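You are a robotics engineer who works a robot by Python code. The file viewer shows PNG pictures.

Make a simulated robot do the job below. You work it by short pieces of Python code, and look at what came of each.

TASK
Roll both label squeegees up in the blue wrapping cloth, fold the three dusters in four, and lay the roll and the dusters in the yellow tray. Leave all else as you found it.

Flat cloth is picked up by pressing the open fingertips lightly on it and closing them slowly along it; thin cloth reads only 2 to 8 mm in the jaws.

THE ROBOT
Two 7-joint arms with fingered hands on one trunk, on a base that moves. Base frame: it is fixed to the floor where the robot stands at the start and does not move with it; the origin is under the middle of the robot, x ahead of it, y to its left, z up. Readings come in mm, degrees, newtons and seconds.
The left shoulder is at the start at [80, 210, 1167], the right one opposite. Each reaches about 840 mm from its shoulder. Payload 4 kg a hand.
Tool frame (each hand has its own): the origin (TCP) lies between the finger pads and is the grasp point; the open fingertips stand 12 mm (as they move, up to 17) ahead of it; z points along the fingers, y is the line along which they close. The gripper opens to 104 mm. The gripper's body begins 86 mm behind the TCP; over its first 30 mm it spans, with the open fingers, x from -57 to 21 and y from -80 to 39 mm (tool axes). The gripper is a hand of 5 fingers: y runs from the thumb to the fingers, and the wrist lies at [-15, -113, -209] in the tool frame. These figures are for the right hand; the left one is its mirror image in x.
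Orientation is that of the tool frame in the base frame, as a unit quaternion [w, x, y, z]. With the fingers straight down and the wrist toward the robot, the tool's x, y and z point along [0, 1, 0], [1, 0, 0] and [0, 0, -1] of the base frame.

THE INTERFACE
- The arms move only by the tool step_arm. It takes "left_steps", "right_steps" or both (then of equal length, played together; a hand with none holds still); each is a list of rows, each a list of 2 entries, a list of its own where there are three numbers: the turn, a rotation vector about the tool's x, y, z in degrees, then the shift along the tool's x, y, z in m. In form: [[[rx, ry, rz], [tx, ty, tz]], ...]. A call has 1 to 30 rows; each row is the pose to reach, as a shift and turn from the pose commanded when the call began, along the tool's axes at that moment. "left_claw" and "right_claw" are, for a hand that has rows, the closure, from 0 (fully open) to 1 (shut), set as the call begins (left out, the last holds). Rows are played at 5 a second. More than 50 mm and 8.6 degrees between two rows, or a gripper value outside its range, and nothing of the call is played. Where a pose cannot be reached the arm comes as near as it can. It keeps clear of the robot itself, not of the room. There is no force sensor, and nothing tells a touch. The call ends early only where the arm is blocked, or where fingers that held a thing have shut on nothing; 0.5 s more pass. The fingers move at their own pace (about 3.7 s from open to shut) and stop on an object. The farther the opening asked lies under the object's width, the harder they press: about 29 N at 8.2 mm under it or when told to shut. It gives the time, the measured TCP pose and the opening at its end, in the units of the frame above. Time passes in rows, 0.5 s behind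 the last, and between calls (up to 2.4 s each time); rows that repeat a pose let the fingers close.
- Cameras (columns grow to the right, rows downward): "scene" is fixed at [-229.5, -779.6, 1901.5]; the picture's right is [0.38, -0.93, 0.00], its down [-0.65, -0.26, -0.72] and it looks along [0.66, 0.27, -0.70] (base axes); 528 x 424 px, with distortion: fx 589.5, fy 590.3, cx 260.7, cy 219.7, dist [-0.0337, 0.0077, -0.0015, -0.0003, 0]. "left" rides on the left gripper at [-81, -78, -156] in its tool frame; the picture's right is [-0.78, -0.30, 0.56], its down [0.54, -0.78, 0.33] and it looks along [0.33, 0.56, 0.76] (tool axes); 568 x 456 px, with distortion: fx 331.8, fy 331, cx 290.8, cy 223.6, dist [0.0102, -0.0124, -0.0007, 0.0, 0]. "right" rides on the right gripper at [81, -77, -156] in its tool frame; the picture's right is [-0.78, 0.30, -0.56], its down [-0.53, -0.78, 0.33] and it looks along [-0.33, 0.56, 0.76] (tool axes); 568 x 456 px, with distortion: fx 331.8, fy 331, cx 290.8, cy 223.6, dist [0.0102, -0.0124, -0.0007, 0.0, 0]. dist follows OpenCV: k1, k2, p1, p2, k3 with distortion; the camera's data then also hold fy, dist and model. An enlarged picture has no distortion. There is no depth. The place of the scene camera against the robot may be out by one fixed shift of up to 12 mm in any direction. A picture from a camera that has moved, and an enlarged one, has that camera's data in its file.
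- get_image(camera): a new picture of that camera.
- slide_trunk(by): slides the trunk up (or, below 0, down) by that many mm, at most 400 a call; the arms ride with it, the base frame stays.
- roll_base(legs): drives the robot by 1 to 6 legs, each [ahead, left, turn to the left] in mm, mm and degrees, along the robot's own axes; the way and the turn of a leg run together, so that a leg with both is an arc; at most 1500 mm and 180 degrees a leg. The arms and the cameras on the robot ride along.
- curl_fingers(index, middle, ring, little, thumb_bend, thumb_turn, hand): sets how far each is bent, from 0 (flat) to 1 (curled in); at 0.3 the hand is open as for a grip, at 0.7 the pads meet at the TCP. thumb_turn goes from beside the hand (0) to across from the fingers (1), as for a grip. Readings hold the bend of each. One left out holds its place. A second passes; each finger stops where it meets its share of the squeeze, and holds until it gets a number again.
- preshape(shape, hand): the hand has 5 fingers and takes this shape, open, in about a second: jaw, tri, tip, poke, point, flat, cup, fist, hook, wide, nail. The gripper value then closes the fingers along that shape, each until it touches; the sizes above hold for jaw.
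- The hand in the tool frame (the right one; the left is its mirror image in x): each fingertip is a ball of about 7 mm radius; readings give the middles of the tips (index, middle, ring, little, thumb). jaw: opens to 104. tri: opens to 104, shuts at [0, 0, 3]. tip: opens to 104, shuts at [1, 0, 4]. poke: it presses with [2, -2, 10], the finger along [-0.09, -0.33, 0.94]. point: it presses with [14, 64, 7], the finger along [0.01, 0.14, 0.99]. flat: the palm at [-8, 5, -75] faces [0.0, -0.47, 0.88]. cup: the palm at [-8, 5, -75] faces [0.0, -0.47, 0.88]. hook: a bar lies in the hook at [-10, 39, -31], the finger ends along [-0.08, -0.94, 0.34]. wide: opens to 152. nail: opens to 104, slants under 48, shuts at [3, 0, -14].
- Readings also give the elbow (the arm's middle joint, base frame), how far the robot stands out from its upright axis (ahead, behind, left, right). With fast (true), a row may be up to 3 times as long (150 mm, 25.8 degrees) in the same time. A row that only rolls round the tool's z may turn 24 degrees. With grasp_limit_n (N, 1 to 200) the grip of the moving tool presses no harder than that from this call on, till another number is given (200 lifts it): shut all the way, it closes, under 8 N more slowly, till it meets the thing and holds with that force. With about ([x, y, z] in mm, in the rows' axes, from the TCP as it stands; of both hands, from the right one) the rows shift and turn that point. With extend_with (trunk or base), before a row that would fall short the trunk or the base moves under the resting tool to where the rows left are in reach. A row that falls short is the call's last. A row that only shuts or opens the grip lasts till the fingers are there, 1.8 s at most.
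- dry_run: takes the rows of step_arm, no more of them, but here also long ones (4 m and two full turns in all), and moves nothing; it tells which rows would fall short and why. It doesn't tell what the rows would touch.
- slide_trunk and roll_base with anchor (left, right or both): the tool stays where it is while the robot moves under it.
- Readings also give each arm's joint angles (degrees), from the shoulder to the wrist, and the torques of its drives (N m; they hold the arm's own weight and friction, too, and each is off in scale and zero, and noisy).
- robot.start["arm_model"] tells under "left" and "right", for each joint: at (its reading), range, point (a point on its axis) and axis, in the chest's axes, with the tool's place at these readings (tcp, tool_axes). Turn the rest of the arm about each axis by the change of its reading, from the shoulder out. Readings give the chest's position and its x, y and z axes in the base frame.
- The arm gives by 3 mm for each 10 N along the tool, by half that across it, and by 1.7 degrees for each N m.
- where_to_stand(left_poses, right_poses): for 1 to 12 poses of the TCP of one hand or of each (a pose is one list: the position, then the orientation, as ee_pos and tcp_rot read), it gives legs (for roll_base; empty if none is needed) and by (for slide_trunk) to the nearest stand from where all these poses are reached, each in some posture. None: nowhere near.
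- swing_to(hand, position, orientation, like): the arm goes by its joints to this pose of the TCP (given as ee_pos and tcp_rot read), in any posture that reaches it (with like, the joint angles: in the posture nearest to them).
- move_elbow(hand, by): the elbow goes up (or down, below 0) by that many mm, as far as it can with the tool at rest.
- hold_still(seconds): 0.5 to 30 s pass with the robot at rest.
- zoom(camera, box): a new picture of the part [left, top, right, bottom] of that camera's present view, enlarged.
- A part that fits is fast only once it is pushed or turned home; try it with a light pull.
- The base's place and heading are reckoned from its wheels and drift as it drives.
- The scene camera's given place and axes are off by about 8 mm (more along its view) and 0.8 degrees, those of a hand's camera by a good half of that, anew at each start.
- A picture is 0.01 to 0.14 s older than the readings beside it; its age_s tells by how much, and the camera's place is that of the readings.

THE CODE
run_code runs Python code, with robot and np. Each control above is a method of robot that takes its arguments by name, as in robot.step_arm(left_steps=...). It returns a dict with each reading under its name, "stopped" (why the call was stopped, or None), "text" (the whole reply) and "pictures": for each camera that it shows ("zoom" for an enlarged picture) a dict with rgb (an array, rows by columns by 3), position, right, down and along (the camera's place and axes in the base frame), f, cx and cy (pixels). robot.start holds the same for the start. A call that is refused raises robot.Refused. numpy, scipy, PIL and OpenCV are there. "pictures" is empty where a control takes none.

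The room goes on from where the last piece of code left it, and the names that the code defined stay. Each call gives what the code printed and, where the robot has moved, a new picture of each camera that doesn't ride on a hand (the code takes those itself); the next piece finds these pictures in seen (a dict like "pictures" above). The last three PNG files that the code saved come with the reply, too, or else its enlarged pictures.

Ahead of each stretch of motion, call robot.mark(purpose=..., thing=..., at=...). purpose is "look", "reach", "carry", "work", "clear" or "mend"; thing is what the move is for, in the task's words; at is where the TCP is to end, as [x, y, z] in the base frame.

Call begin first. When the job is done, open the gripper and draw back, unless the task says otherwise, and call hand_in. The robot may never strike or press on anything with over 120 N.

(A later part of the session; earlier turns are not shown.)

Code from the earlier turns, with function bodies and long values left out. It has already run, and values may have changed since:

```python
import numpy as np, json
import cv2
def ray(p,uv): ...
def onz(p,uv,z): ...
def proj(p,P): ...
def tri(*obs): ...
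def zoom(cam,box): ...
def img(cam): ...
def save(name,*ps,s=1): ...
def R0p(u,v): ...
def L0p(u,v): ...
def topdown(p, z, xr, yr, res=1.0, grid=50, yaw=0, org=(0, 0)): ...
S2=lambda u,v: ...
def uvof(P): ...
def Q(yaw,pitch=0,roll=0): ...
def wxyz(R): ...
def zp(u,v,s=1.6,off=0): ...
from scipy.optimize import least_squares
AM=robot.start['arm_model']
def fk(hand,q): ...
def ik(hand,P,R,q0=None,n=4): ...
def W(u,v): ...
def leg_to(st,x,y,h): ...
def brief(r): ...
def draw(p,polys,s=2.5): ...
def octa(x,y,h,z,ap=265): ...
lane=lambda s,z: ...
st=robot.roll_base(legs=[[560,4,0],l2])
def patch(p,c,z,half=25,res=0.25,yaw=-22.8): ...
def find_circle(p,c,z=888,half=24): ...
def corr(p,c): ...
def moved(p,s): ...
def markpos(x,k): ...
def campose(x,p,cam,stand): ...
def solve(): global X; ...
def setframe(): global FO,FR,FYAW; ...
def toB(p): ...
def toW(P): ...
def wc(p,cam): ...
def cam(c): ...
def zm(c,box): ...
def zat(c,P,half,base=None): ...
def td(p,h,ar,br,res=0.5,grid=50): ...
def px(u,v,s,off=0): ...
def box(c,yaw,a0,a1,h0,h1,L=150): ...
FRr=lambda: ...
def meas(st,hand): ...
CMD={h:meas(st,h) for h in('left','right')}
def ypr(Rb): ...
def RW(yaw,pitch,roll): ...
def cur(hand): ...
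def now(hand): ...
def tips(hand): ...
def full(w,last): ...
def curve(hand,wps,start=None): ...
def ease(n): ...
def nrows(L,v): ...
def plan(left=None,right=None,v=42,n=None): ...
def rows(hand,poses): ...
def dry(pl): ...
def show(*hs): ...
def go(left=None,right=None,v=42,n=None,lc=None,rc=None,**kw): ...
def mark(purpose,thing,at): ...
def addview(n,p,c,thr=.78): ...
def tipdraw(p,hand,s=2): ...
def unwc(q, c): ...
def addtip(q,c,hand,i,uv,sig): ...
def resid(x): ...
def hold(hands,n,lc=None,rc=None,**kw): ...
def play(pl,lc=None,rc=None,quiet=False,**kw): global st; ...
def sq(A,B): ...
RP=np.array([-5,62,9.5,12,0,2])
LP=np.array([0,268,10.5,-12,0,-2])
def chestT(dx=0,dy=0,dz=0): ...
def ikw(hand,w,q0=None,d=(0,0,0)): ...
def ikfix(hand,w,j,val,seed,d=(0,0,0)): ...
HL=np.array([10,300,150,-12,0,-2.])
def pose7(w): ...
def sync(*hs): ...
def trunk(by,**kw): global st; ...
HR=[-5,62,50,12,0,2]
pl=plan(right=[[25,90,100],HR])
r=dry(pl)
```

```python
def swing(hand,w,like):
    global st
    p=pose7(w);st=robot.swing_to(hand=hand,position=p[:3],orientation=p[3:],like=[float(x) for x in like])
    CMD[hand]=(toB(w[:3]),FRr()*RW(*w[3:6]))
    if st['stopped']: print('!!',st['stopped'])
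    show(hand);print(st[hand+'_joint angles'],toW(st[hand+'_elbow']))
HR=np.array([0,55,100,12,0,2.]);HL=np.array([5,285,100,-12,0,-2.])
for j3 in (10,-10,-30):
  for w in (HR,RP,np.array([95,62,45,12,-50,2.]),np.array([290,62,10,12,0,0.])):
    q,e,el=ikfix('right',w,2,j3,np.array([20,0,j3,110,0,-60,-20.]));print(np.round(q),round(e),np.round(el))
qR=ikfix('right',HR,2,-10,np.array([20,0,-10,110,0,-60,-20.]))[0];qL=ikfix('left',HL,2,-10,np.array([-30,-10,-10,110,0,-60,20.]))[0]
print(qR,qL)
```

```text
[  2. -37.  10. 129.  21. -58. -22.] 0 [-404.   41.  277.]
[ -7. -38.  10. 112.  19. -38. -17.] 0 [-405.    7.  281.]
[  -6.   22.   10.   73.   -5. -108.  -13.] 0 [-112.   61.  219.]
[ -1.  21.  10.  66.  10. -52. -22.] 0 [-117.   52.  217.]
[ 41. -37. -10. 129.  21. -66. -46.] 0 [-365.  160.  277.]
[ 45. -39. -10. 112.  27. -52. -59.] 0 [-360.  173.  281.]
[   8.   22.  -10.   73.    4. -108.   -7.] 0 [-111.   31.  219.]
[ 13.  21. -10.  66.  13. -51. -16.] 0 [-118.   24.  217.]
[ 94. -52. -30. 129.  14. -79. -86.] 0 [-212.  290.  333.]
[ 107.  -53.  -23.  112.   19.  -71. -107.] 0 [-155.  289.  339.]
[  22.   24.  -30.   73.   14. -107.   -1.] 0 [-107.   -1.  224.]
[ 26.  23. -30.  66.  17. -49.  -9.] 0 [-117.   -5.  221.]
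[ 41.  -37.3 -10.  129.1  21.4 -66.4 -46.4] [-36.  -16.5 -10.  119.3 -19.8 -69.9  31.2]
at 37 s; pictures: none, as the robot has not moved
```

```python
qR=ikfix('right',HR,2,10,np.array([2,-37,10,129,21,-58,-22.]))[0]
mark('reach','blue wrapping cloth',HR);swing('right',HR,qR)
mark('reach','blue wrapping cloth',HL);swing('left',HL,qL)
pl=plan(right=[[-4,61,45],RP],left=[[1,270,45],LP],v=28);dry(pl)
pl2=plan(right=[RP,[10,62,40,12,-10,2],[60,62,60,12,-35,2],[95,62,45,12,-50,2]],left=[LP,[10,268,40,-12,-10,-2],[60,268,60,-12,-35,-2],[95,268,45,-12,-50,-2]],n=30)
dry(pl2)
save('a.png',img('left'),img('right'),s=1.6)
```

```text
t=41.4 right now [ -0.3  54.7 100.3  11.9   0.1   2.1] err [-0.3 -0.3  0.3] open 56.0
[2.2, -37.7, 9.7, 129.3, 20.6, -57.7, -21.5] [-404.6   39.9  279.2]
t=45.1 left now [  4.4 284.7  99.2 -12.1   0.1  -2. ] err [-0.6 -0.3 -0.8] open 46.6
[-34.7, -17.1, -11.0, 119.5, -20.0, -69.3, 30.9] [-321.4  518.4  222.2]
every row is in reach
left fingertips at the last pose, as now bent (base frame): [[859.0, -328.0, 890.0], [873.0, -337.0, 889.0], [886.0, -347.0, 892.0], [898.0, -357.0, 904.0], [898.0, -280.0, 890.0]]
right fingertips at the last pose, as now bent (base frame): [[691.0, -261.0, 889.0], [674.0, -258.0, 888.0], [658.0, -256.0, 891.0], [643.0, -256.0, 903.0], [697.0, -190.0, 889.0]]
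every row is in reach
left fingertips at the last pose, as now bent (base frame): [[831.0, -404.0, 902.0], [845.0, -414.0, 902.0], [856.0, -426.0, 903.0], [863.0, -443.0, 909.0], [858.0, -376.0, 950.0]]
right fingertips at the last pose, as now bent (base frame): [[658.0, -339.0, 899.0], [641.0, -336.0, 898.0], [625.0, -337.0, 899.0], [608.0, -345.0, 905.0], [657.0, -293.0, 953.0]]
at 45 s; pictures: scene, a.png
```

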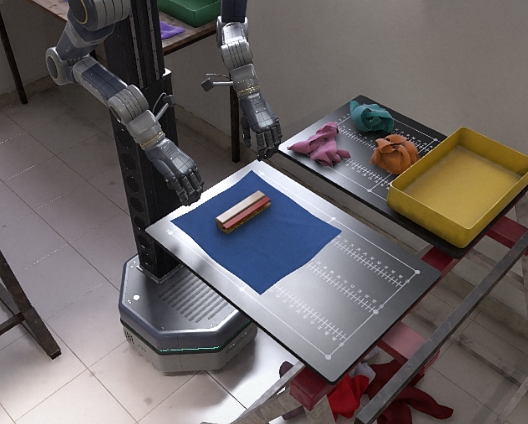

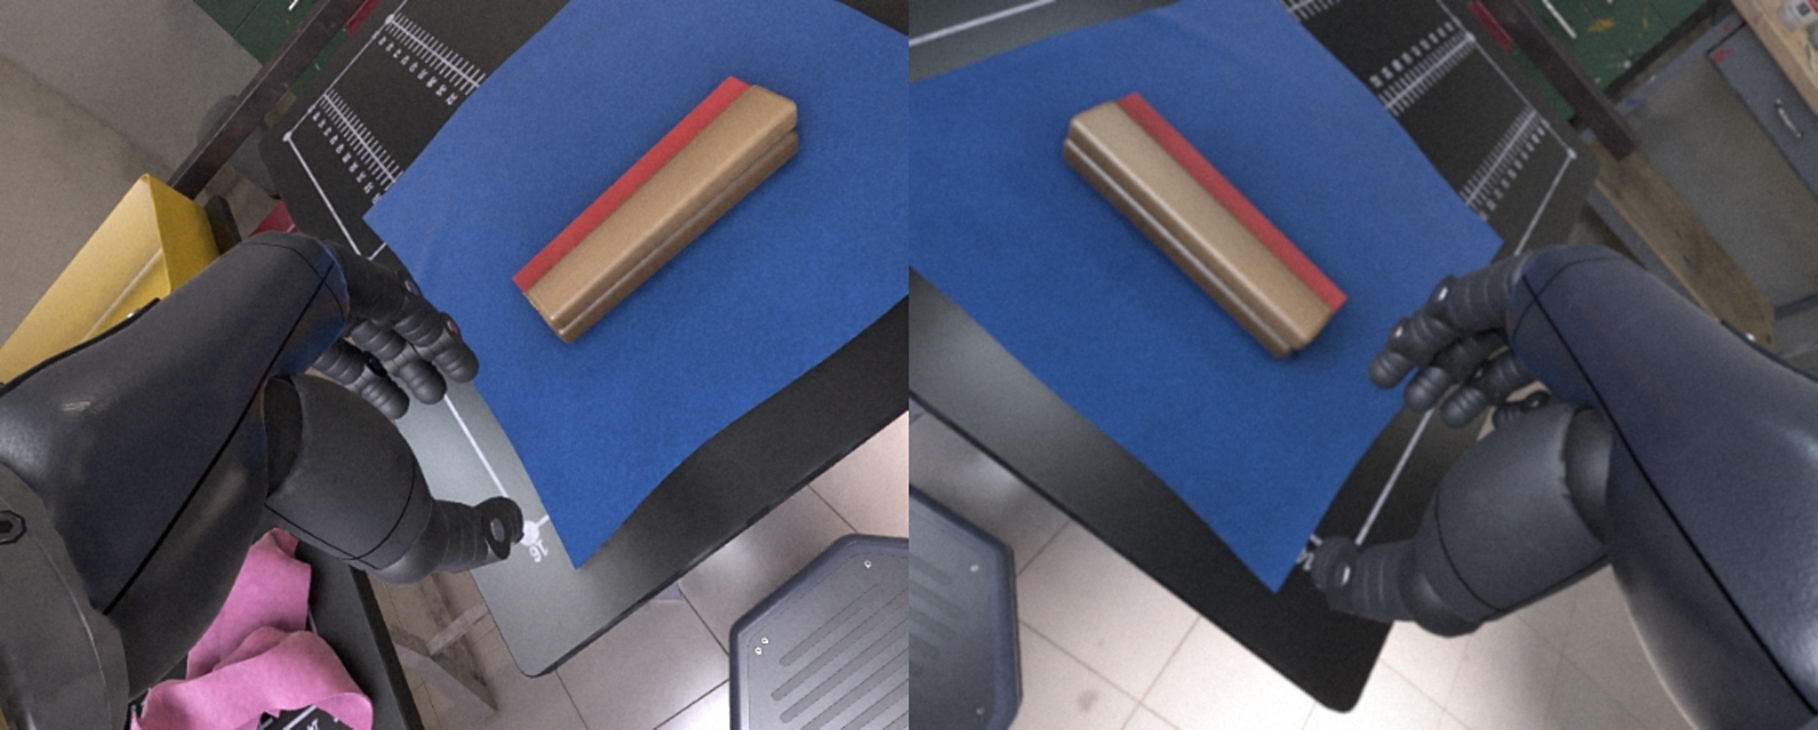

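```python
Lc,Rc_=cam('left'),cam('right')
print(onz(Lc,px(575,569,1.6),2),onz(Rc_,px(1275,592,1.6,909),2))
print(tri((Lc,px(730,76,1.6)),(Rc_,px(1347,298,1.6,909))),tri((Lc,px(513,279,1.6)),(Rc_,px(1136,92,1.6,909))))
save('b.png',td(Lc,2,(-70,130),(160,340),.35,20),td(Rc_,2,(-70,130),(-20,160),.35,20))
RP=np.array([-1.5,62,9.8,12,0,2]);LP=np.array([3.5,268,11,-12,0,-2])
mark('reach','blue wrapping cloth',RP)
go(right=[[-1,61,45],RP],left=[[4,270,45],LP],v=22,lc=0.69,rc=0.69,grasp_limit_n=14)
for h in('left','right'): print(st[h+'_joint torques'],tips(h))
save('a.png',zat('left',now('left')[:3],80),zat('right',now('right')[:3],80),s=1.6)
```

```text
[-28.2 307.3   2. ] [-31.2  27.6   2. ]
(array([101.8,  91.7,  33.5]), [0.3, 0.3]) (array([103.6, 237.3,  34. ]), [0.8, 0.8])
t=46.6 left now [  2.8 267.9  11.  -12.2   0.2  -2. ] err [-0.7 -0.1 -0. ] open 33.3
t=46.6 right now [-2.4 62.2 10.3 11.9  0.1  2.1] err [-0.9  0.2  0.5] open 33.6
[-0.32, 1.52, -0.58, 6.24, -0.28, 0.56, 0.28] [[ 24.3 256.7   7. ]
 [ 28.2 273.6   5.9]
 [ 31.7 289.7   9.7]
 [ 36.9 303.9  21.8]
 [-21.6 272.8   8.4]]
[0.25, -3.17, 0.68, 4.84, 0.19, 1.3, -0.08] [[ 19.1  72.1   6.3]
 [ 22.4  56.    6. ]
 [ 26.3  40.6   9. ]
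 [ 32.3  25.8  21.1]
 [-24.6  57.1   7.8]]
at 47 s; pictures: scene, b.png, a.png
```

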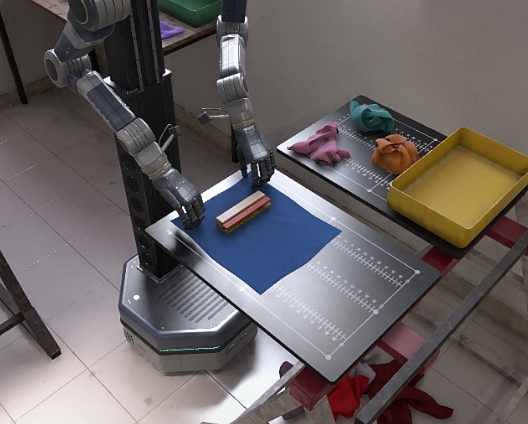

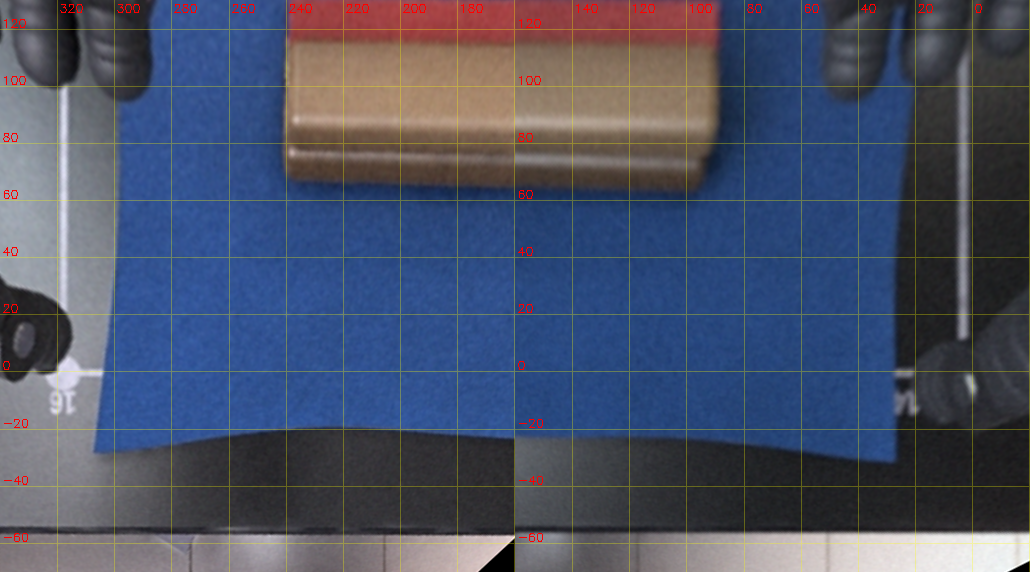

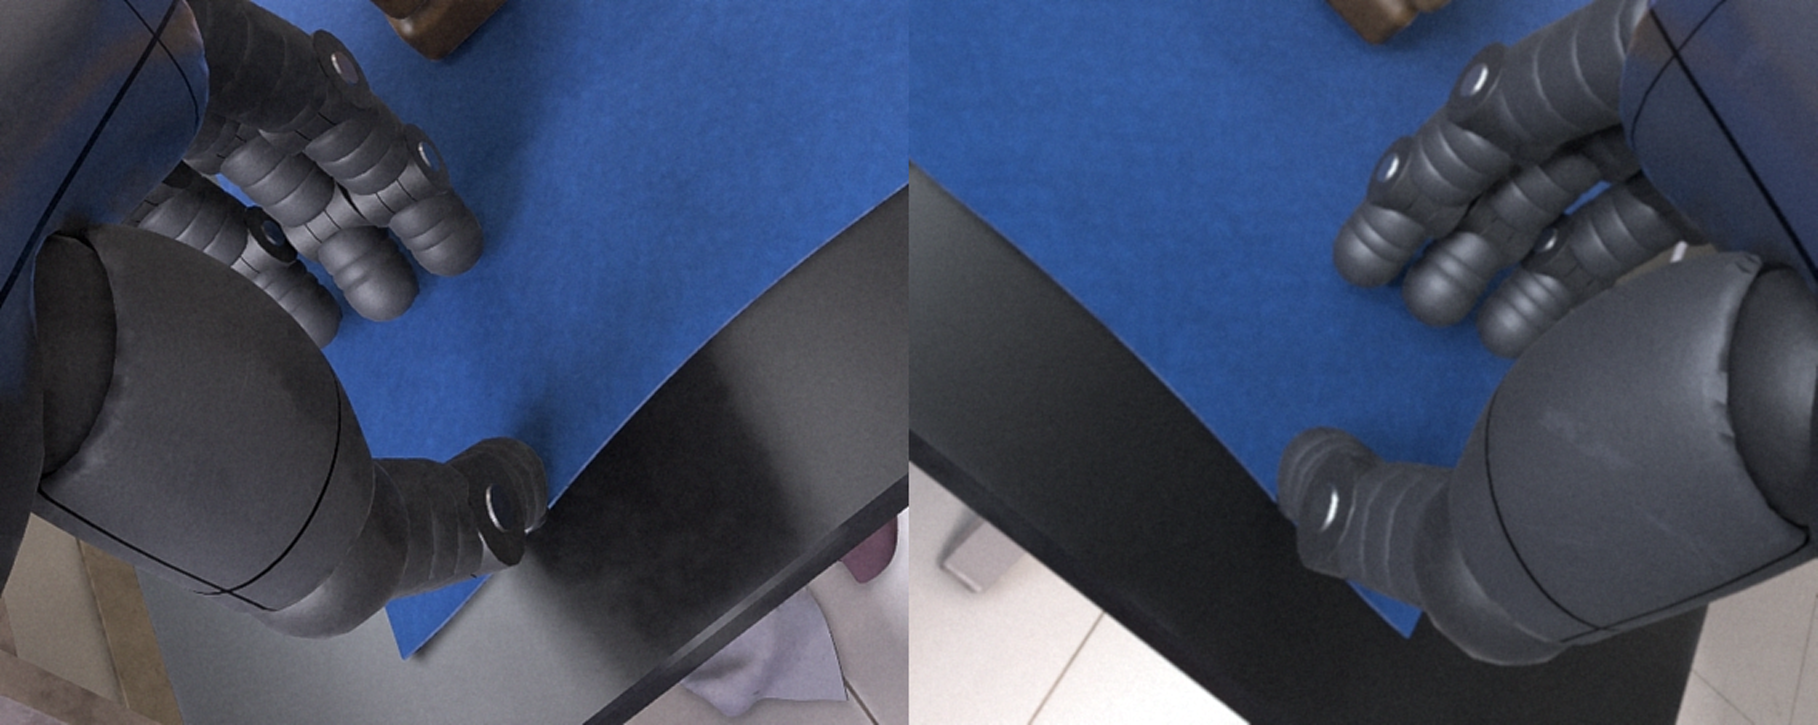

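```python
def pinch(hands,fwd=0,dn=1.2,n=6,**kw):
    pl={}
    for h in hands:
        c=cur(h);y=np.radians(c[3]);d=np.array([np.cos(y),np.sin(y),0,0,0,0]);z=np.array([0,0,1.,0,0,0])
        pl[h]=np.array([c-dn*z+d*fwd*min(1,(i+.5)/(n-1)) for i in range(n)])
    play(pl,lc=1 if 'left' in hands else None,rc=1 if 'right' in hands else None,**kw)
    for h in hands: print(st[h+'_joint torques'],tips(h)[[0,1,4]].ravel())
def look2(half=80,s=1.6,name='a.png'): save(name,zat('left',now('left')[:3],half),zat('right',now('right')[:3],half),s=s)
mark('work','blue wrapping cloth',RP+[8,0,0,0,0,0])
pinch(['left','right'],fwd=8,dn=1.3)
look2();save('b.png',zat('scene',[30,165,10],170),s=2)
```

```text
t=48.3 left now [ 11.6 265.8  11.8 -12.2   0.3  -2.1] err [ 0.3 -0.5  2.1] open 0.0
t=48.3 right now [ 6.3 64.7 11.1 12.   0.1  2. ] err [-0.   1.1  2.6] open 0.0
[0.12, 0.21, -0.54, 4.71, -0.28, -0.02, 0.19] [ 15.3 258.8   6.9  15.9 276.2   6.5   2.9 267.4   7.3]
[0.35, -3.33, 1.67, 3.38, -0.16, 0.39, -0.15] [11.3 72.6  6.7 11.2 54.6  6.1 -2.6 62.9  6.4]
at 49 s; pictures: scene, a.png, b.png
```

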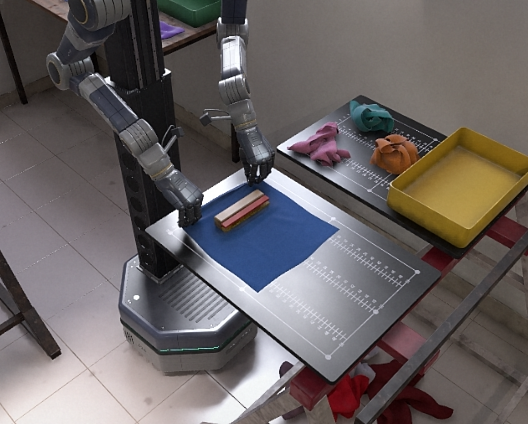

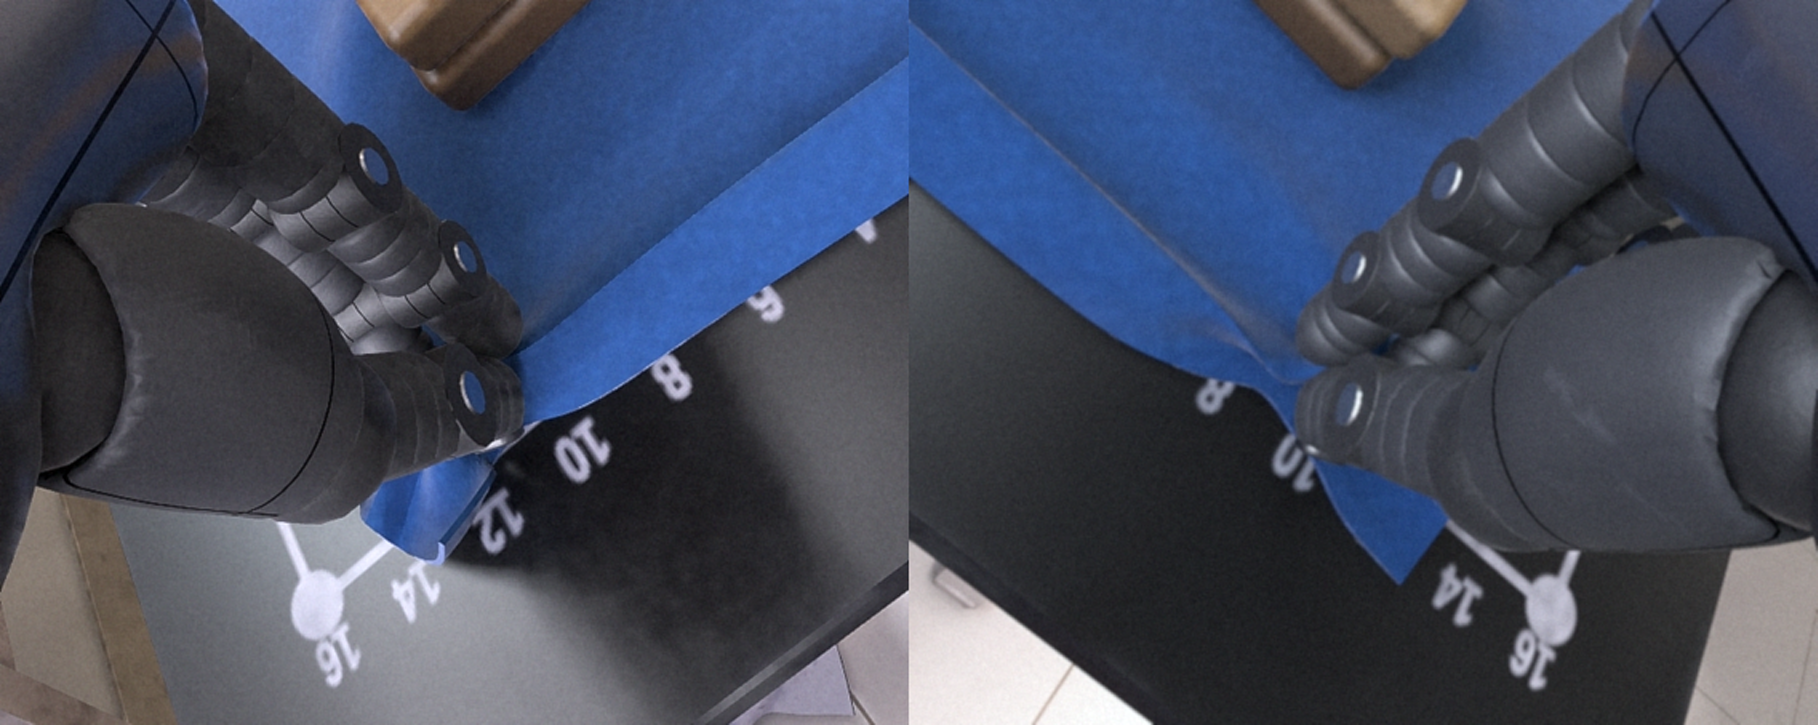

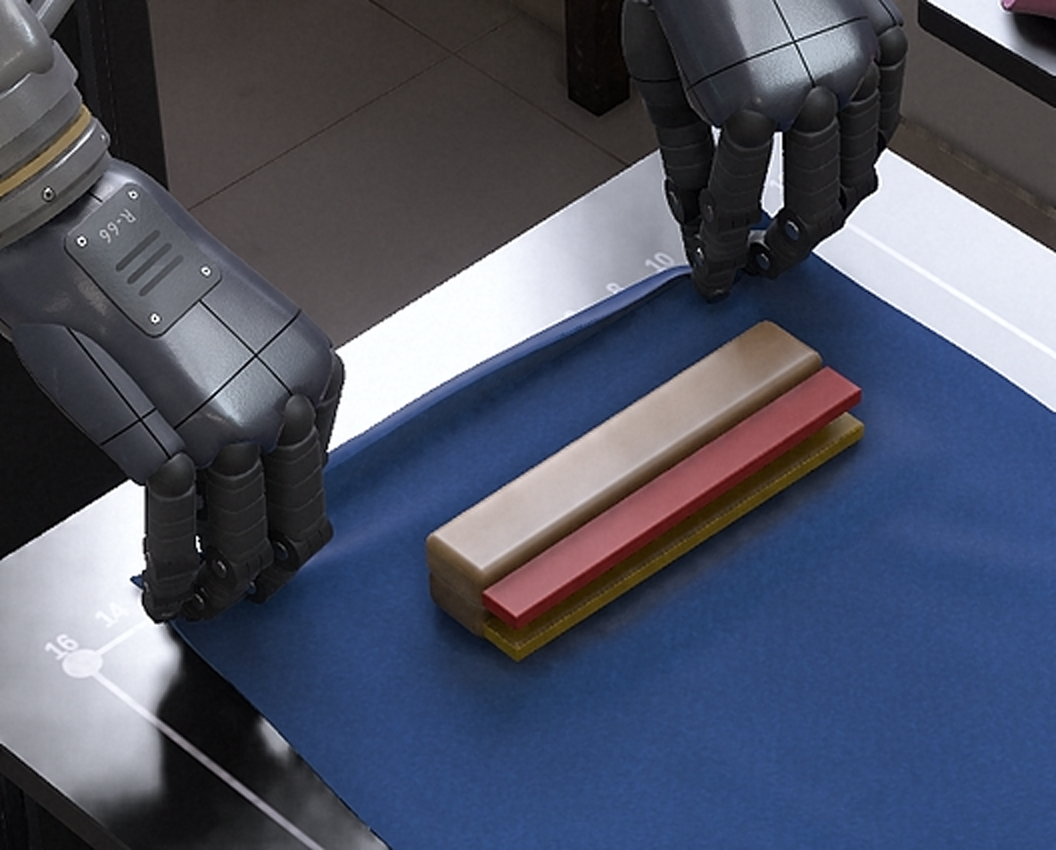

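```python
q=zat('scene',[30,165,10],170)
print(sq(onz(q,px(860,390,2),26),onz(q,px(519,617,2),26)))
mark('work','blue wrapping cloth',[45,63,54])
pl=plan(right=[[8,63,26,11,-5,2],[22,63,44,9,-15,3],[45,63,54,7,-28,3]],left=[[13,267,26,-11,-5,-2],[26,267,44,-9,-15,-3],[48,267,54,-7,-28,-3]],v=24)
play(pl)
look2(100);save('b.png',zat('scene',[50,165,20],170),s=2)
```

```text
(array([ 81.3, 166. ,  26. ]), np.float64(-0.7282586552272357))
t=51.5 left now [ 48.  266.9  53.8  -6.8 -28.   -3.1] err [-0.  -0.1 -0.2] open 0.0
t=51.5 right now [ 45.4  63.4  54.7   7.2 -28.1   3. ] err [0.4 0.4 0.7] open 0.0
at 52 s; pictures: scene, a.png, b.png
```

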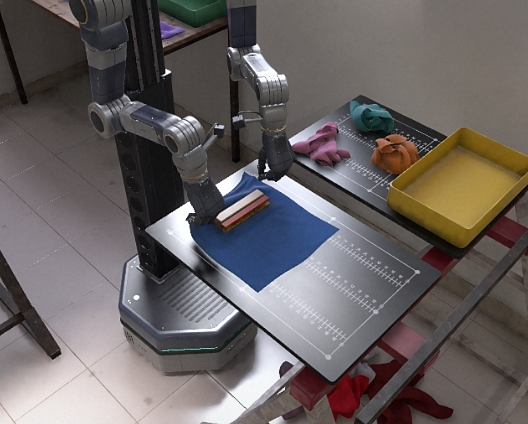

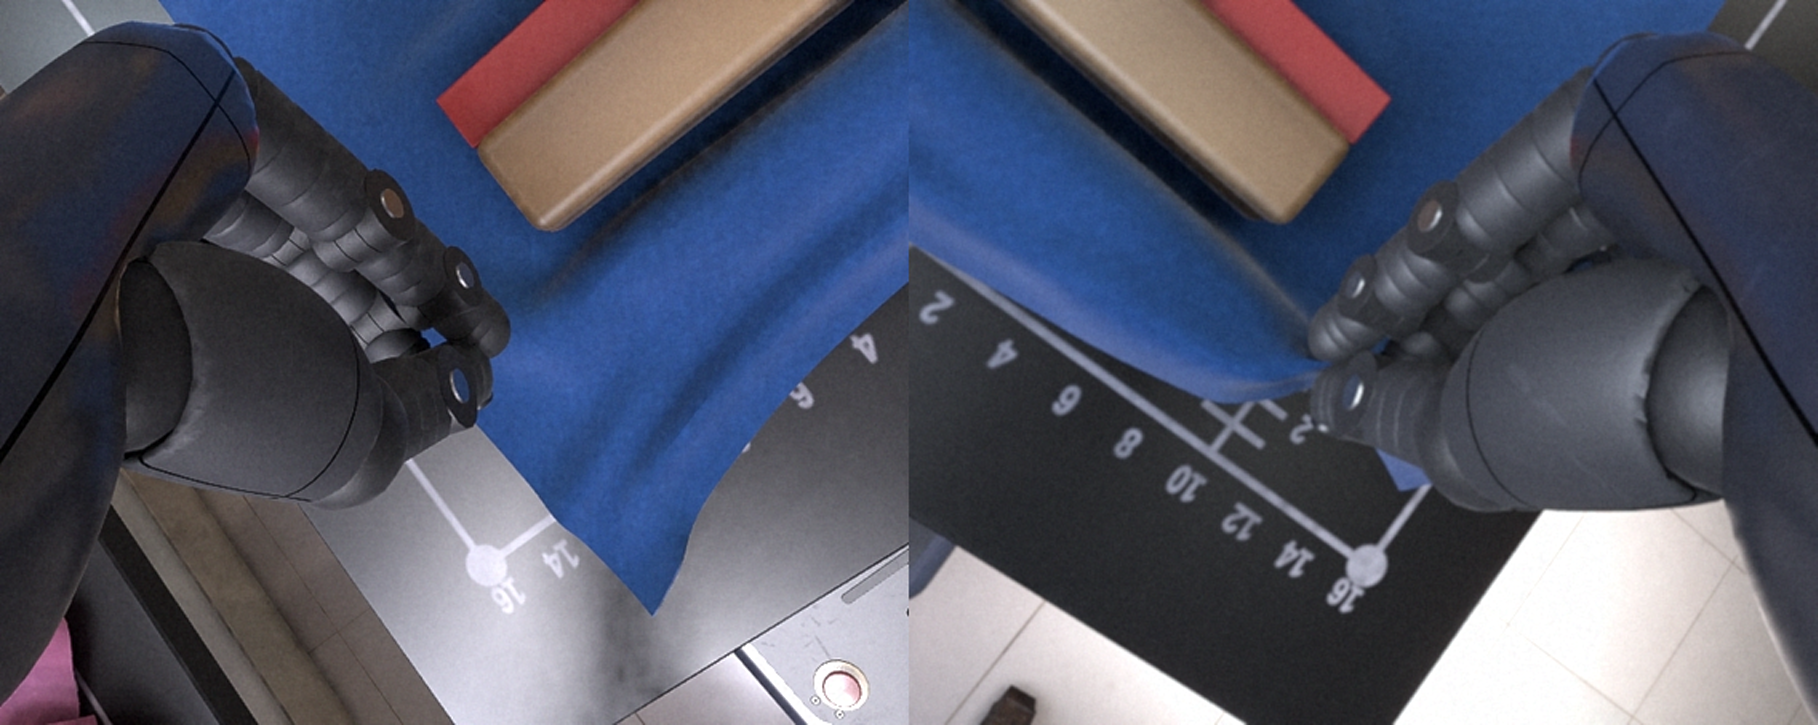

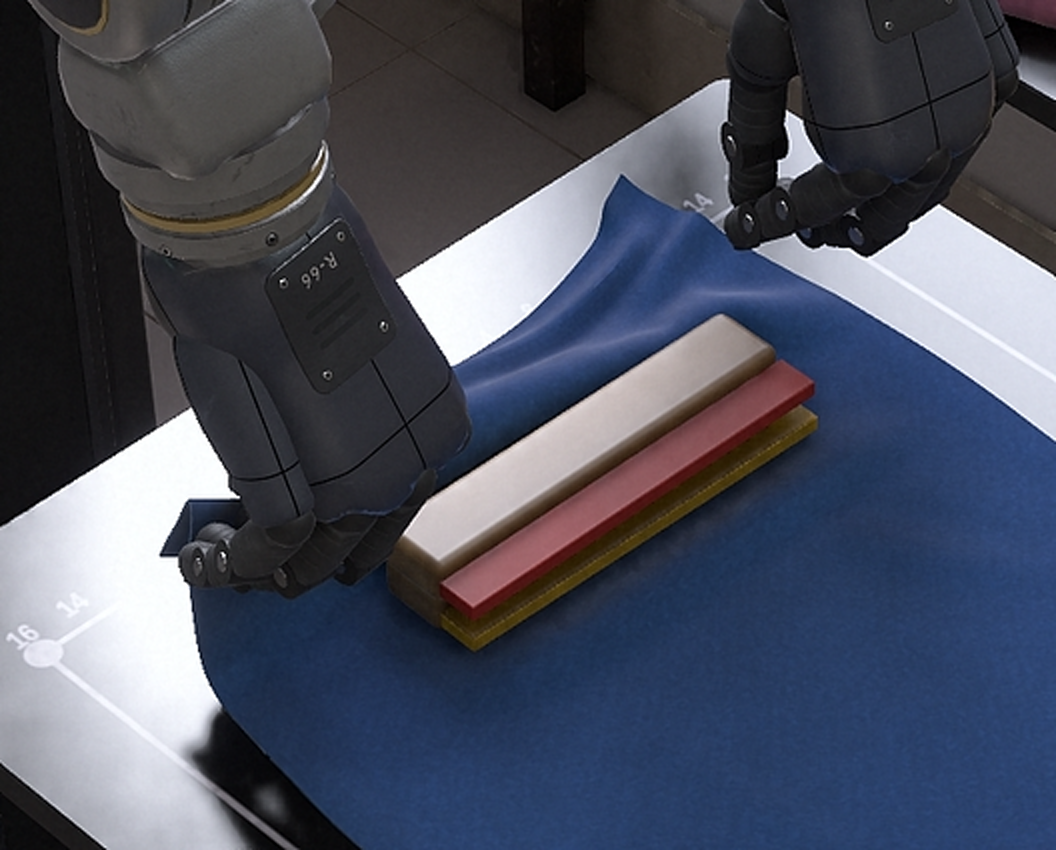

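```python
ql=zat('left',[20,250,10],110);qs=zat('scene',[20,240,10],90);qr=zat('right',[20,130,30],120)
save('a.png',ql,qs,s=1.8);save('b.png',img('left'),img('right'),s=1.6)
qa=zat('left',now('left')[:3],100);qb=zat('scene',[50,165,20],170)
print(tri((qa,px(654,614,1.6)),(qb,px(622,176,2))))
print(tips('left'),tips('right'))
```

```text
(array([-32.8, 284.6,   7.2]), [1.2, 1.2])
[[ 49.2 259.4  47.6]
 [ 49.5 278.3  48.9]
 [ 54.3 293.   50. ]
 [ 63.2 307.5  59.5]
 [ 44.2 268.2  54.8]] [[44.9 70.4 49.4]
 [47.1 52.8 49.3]
 [48.1 37.1 51.2]
 [56.9 22.8 62.1]
 [36.3 64.1 55. ]]
at 52 s; pictures: a.png, b.png
```

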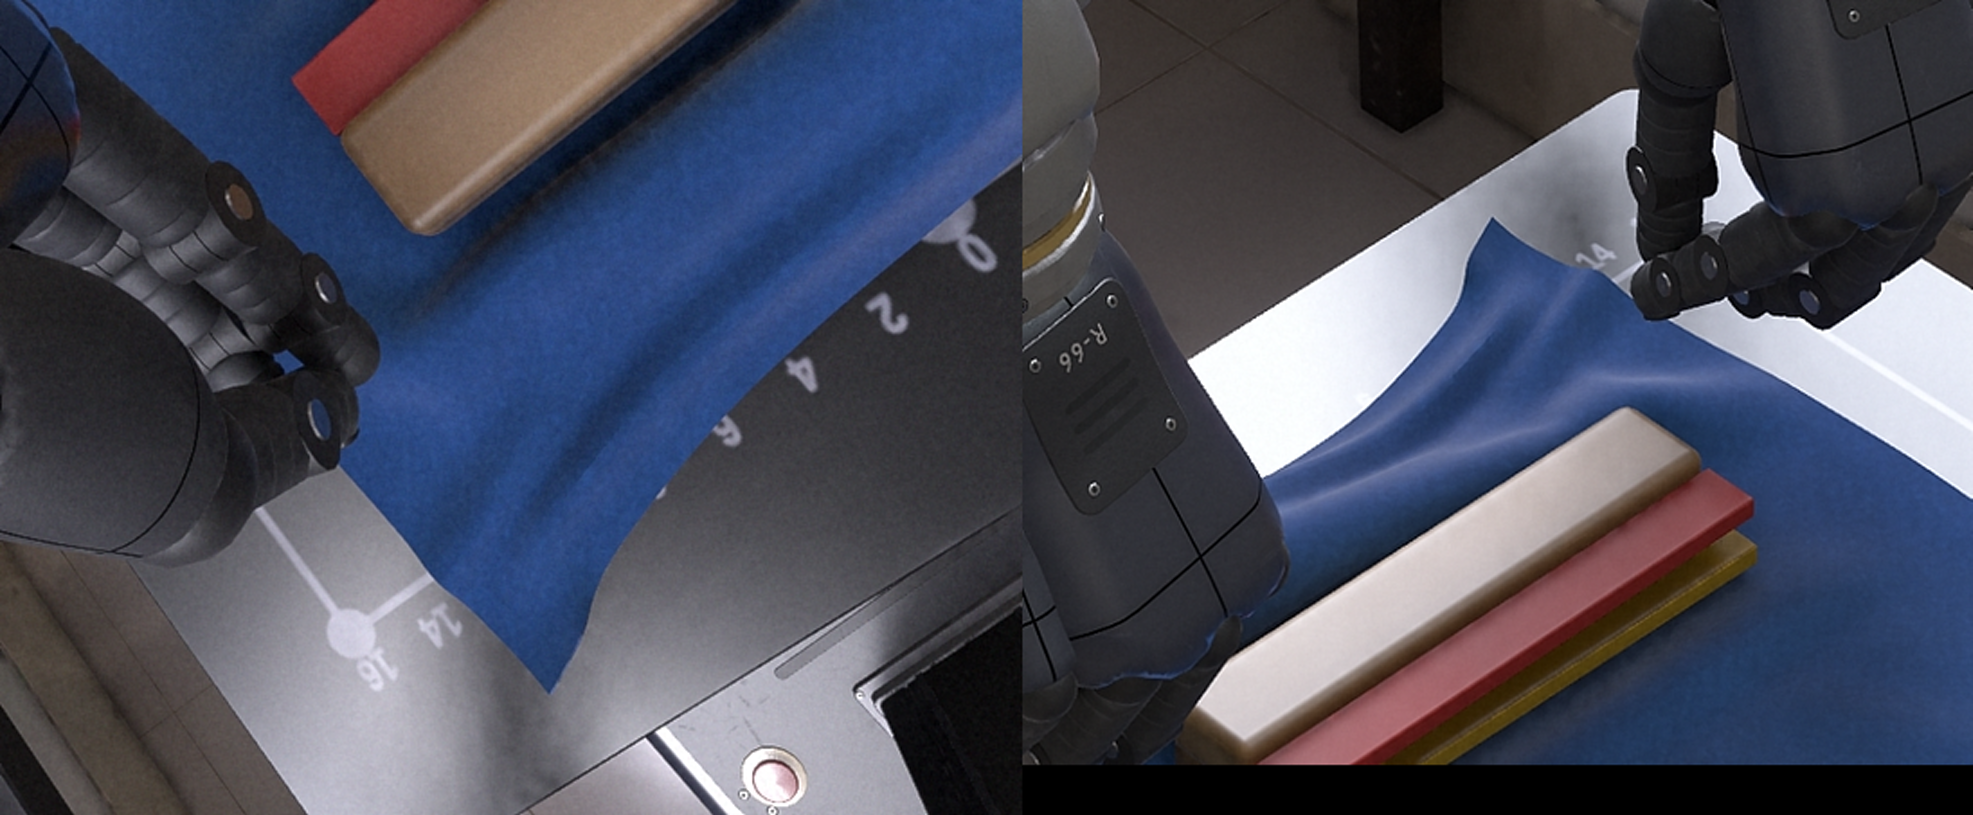

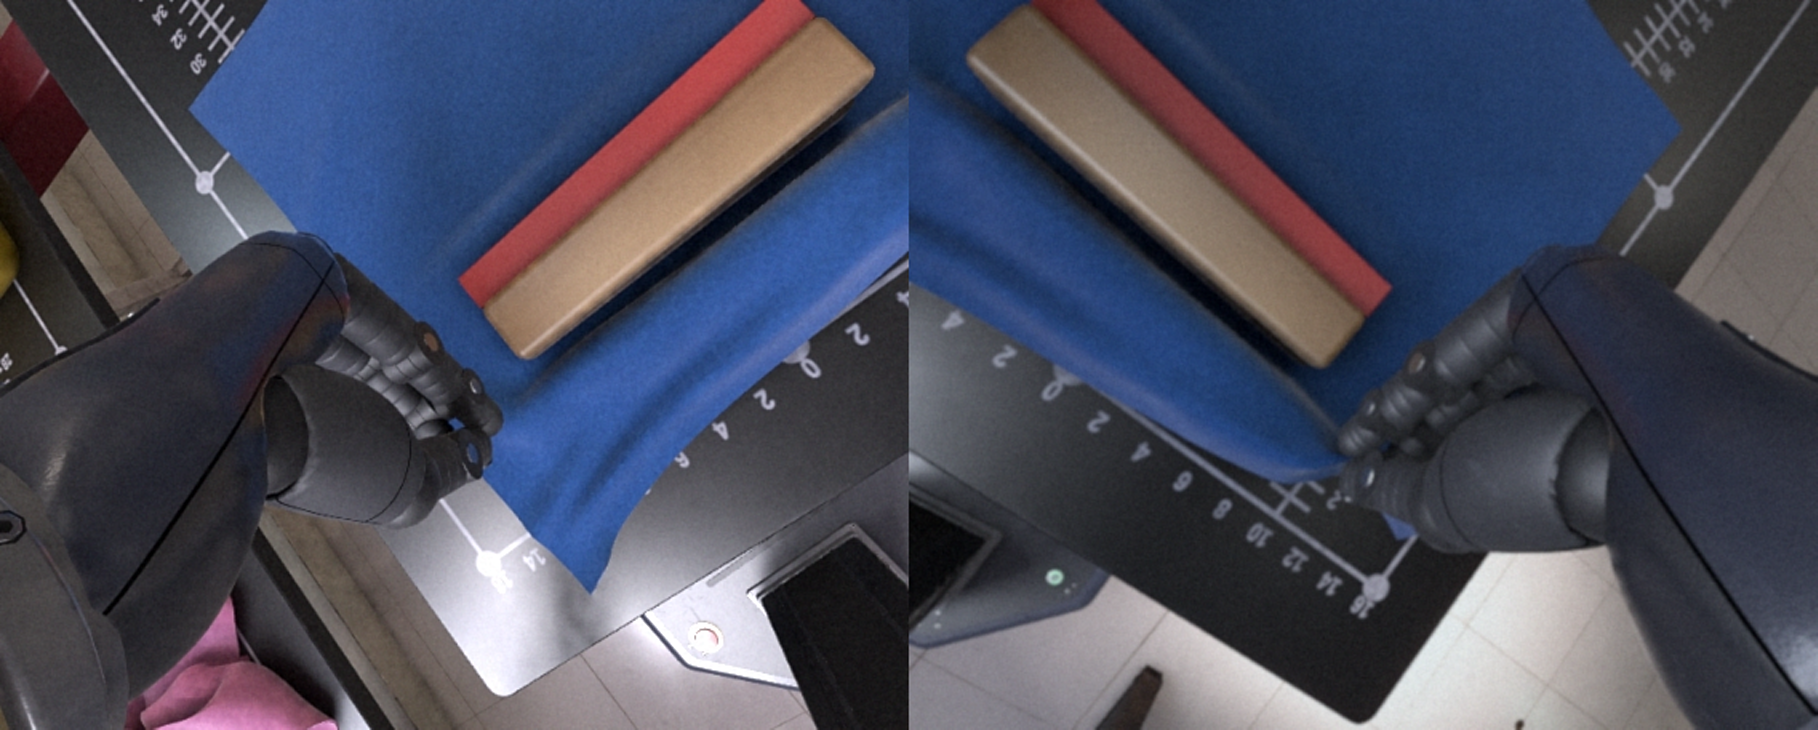

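```python
for uv in[(590,600),(610,560),(660,495),(720,420),(810,325)]: print(onz(ql,px(*uv,1.8),3))
for uv in[(430,575),(340,465)]: print(onz(ql,px(*uv,1.8),3))
LP=np.array([5,263,10.3,-10,0,-2])
pl=plan(left=[[22,268,48,-9,-12,-2],[6,264,30,-10,0,-2],LP],v=20)
r=dry(pl)
```

```text
[-23.3 264.9   3. ]
[-18.7 255.6   3. ]
[-13.4 238.    3. ]
[ -7.7 218.    3. ]
[ -2.5 191.7   3. ]
[  0.7 291.4   3. ]
[ 33.  292.7   3. ]
every row is in reach
left fingertips at the last pose, as now bent (base frame): [[865.0, -310.0, 888.0], [883.0, -317.0, 889.0], [895.0, -327.0, 891.0], [908.0, -336.0, 904.0], [877.0, -306.0, 892.0]]
at 52 s; pictures: scene
```

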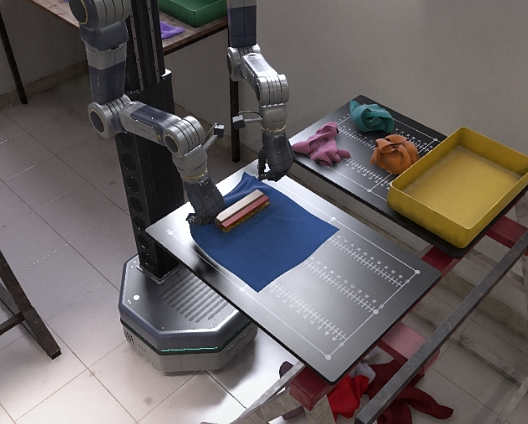

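```python
LP=np.array([6,266,10.3,-10,0,-2])
mark('mend','blue wrapping cloth',LP)
go(left=[[22,268,50,-9,-12,-2],[7,266,32,-10,0,-2],LP],n=9,lc=0.595)
print(st['left_joint torques'],tips('left'))
p1=zat('left',now('left')[:3],80)
pinch(['left'],fwd=5,dn=1.0,n=8)
save('a.png',p1,zat('left',now('left')[:3],80),s=1.6);save('b.png',zat('scene',[20,240,10],90),s=2)
```

```text
t=53.6 left now [  6.5 265.4  11.  -10.3  -0.2  -2.1] err [ 0.5 -0.6  0.7] open 43.2
[-0.37, 1.35, -0.59, 5.28, -0.43, 0.45, 0.3] [[ 32.8 254.    7.4]
 [ 35.8 271.1   6.7]
 [ 38.7 286.9   9.4]
 [ 44.9 301.7  21.8]
 [-23.2 270.9   7.6]]
t=55.7 left now [ 10.9 265.   11.  -10.1  -0.3  -2.1] err [-0.  -0.1  1.7] open 0.0
[-0.07, 0.52, -0.63, 4.57, -0.4, 0.23, 0.16] [ 16.3 258.4   7.3  18.7 274.1   6.6   2.2 266.4   8. ]
at 57 s; pictures: scene, a.png, b.png
```

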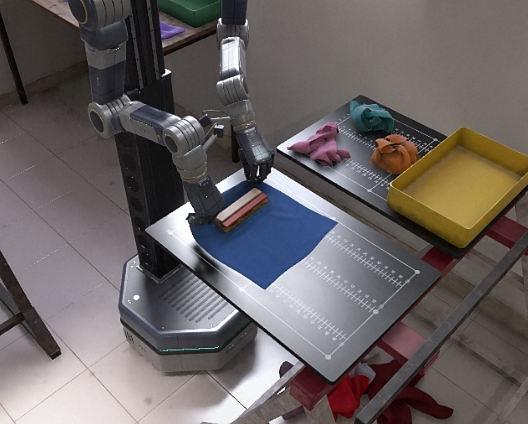

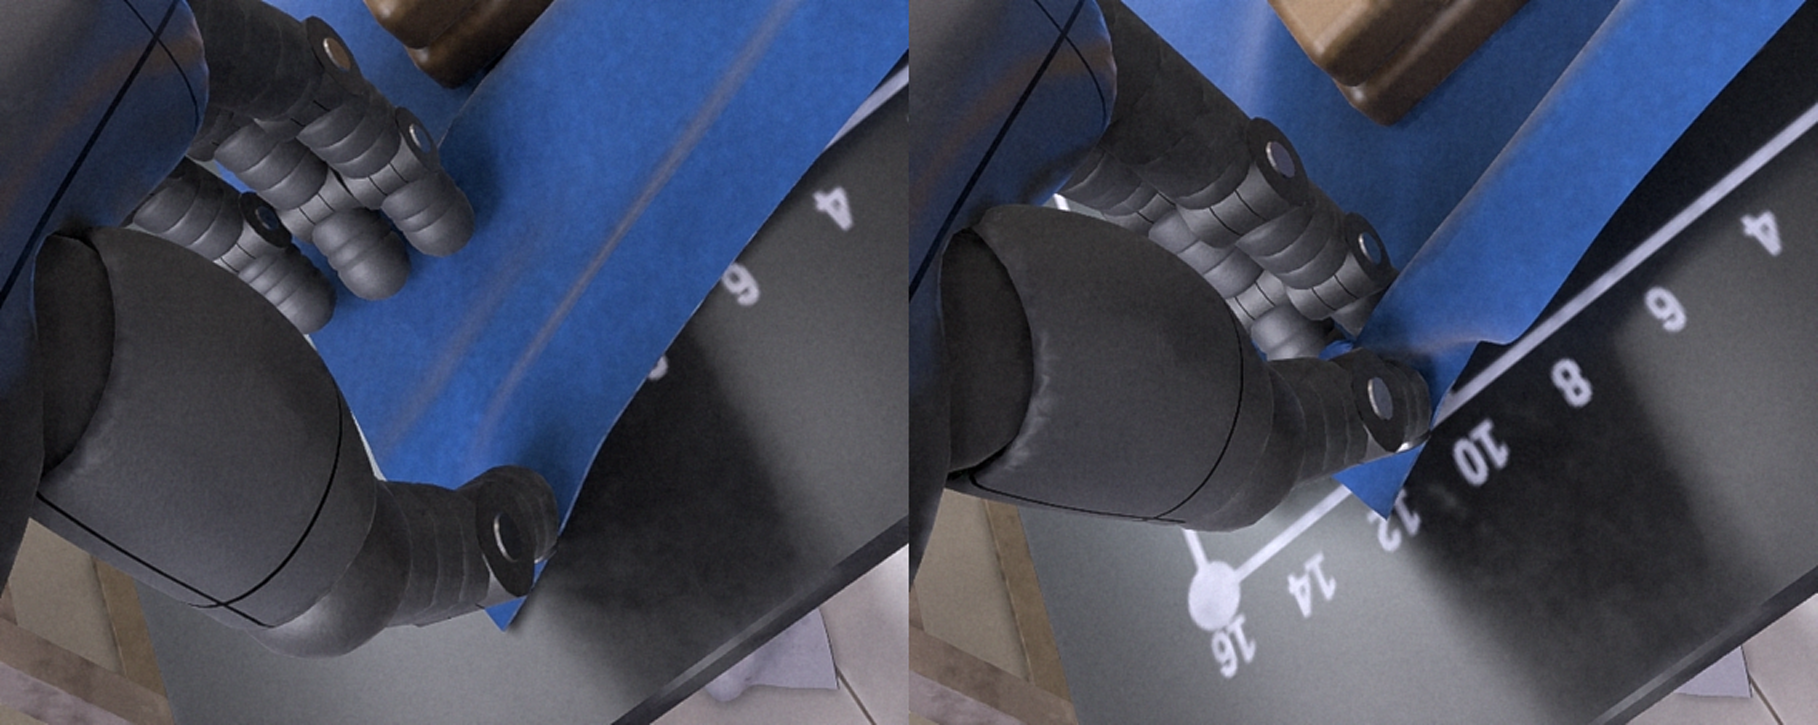

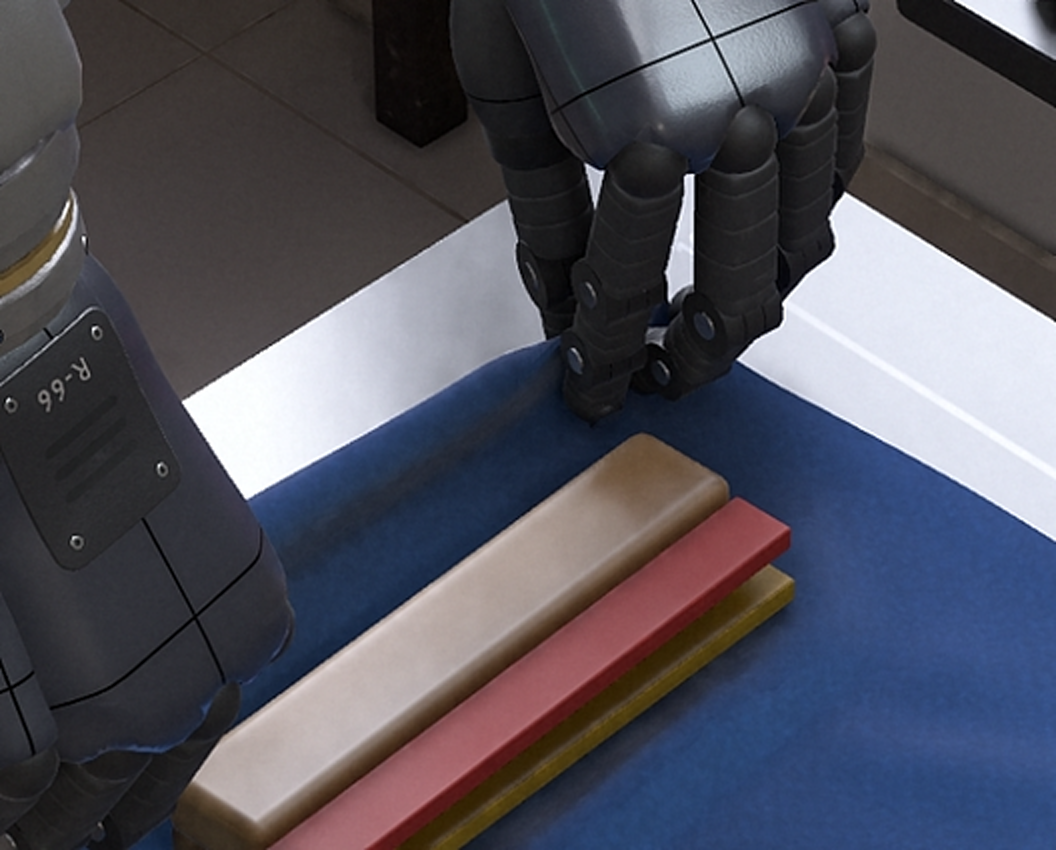

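```python
qb=zat('scene',[130,165,10],230)
save('a.png',qb,s=2.2);save('b.png',td(qb,26,(-40,160),(0,340),.35,20),td(qb,1,(100,330),(-20,340),.4,20))
```

```text
at 57 s; pictures: a.png, b.png
```

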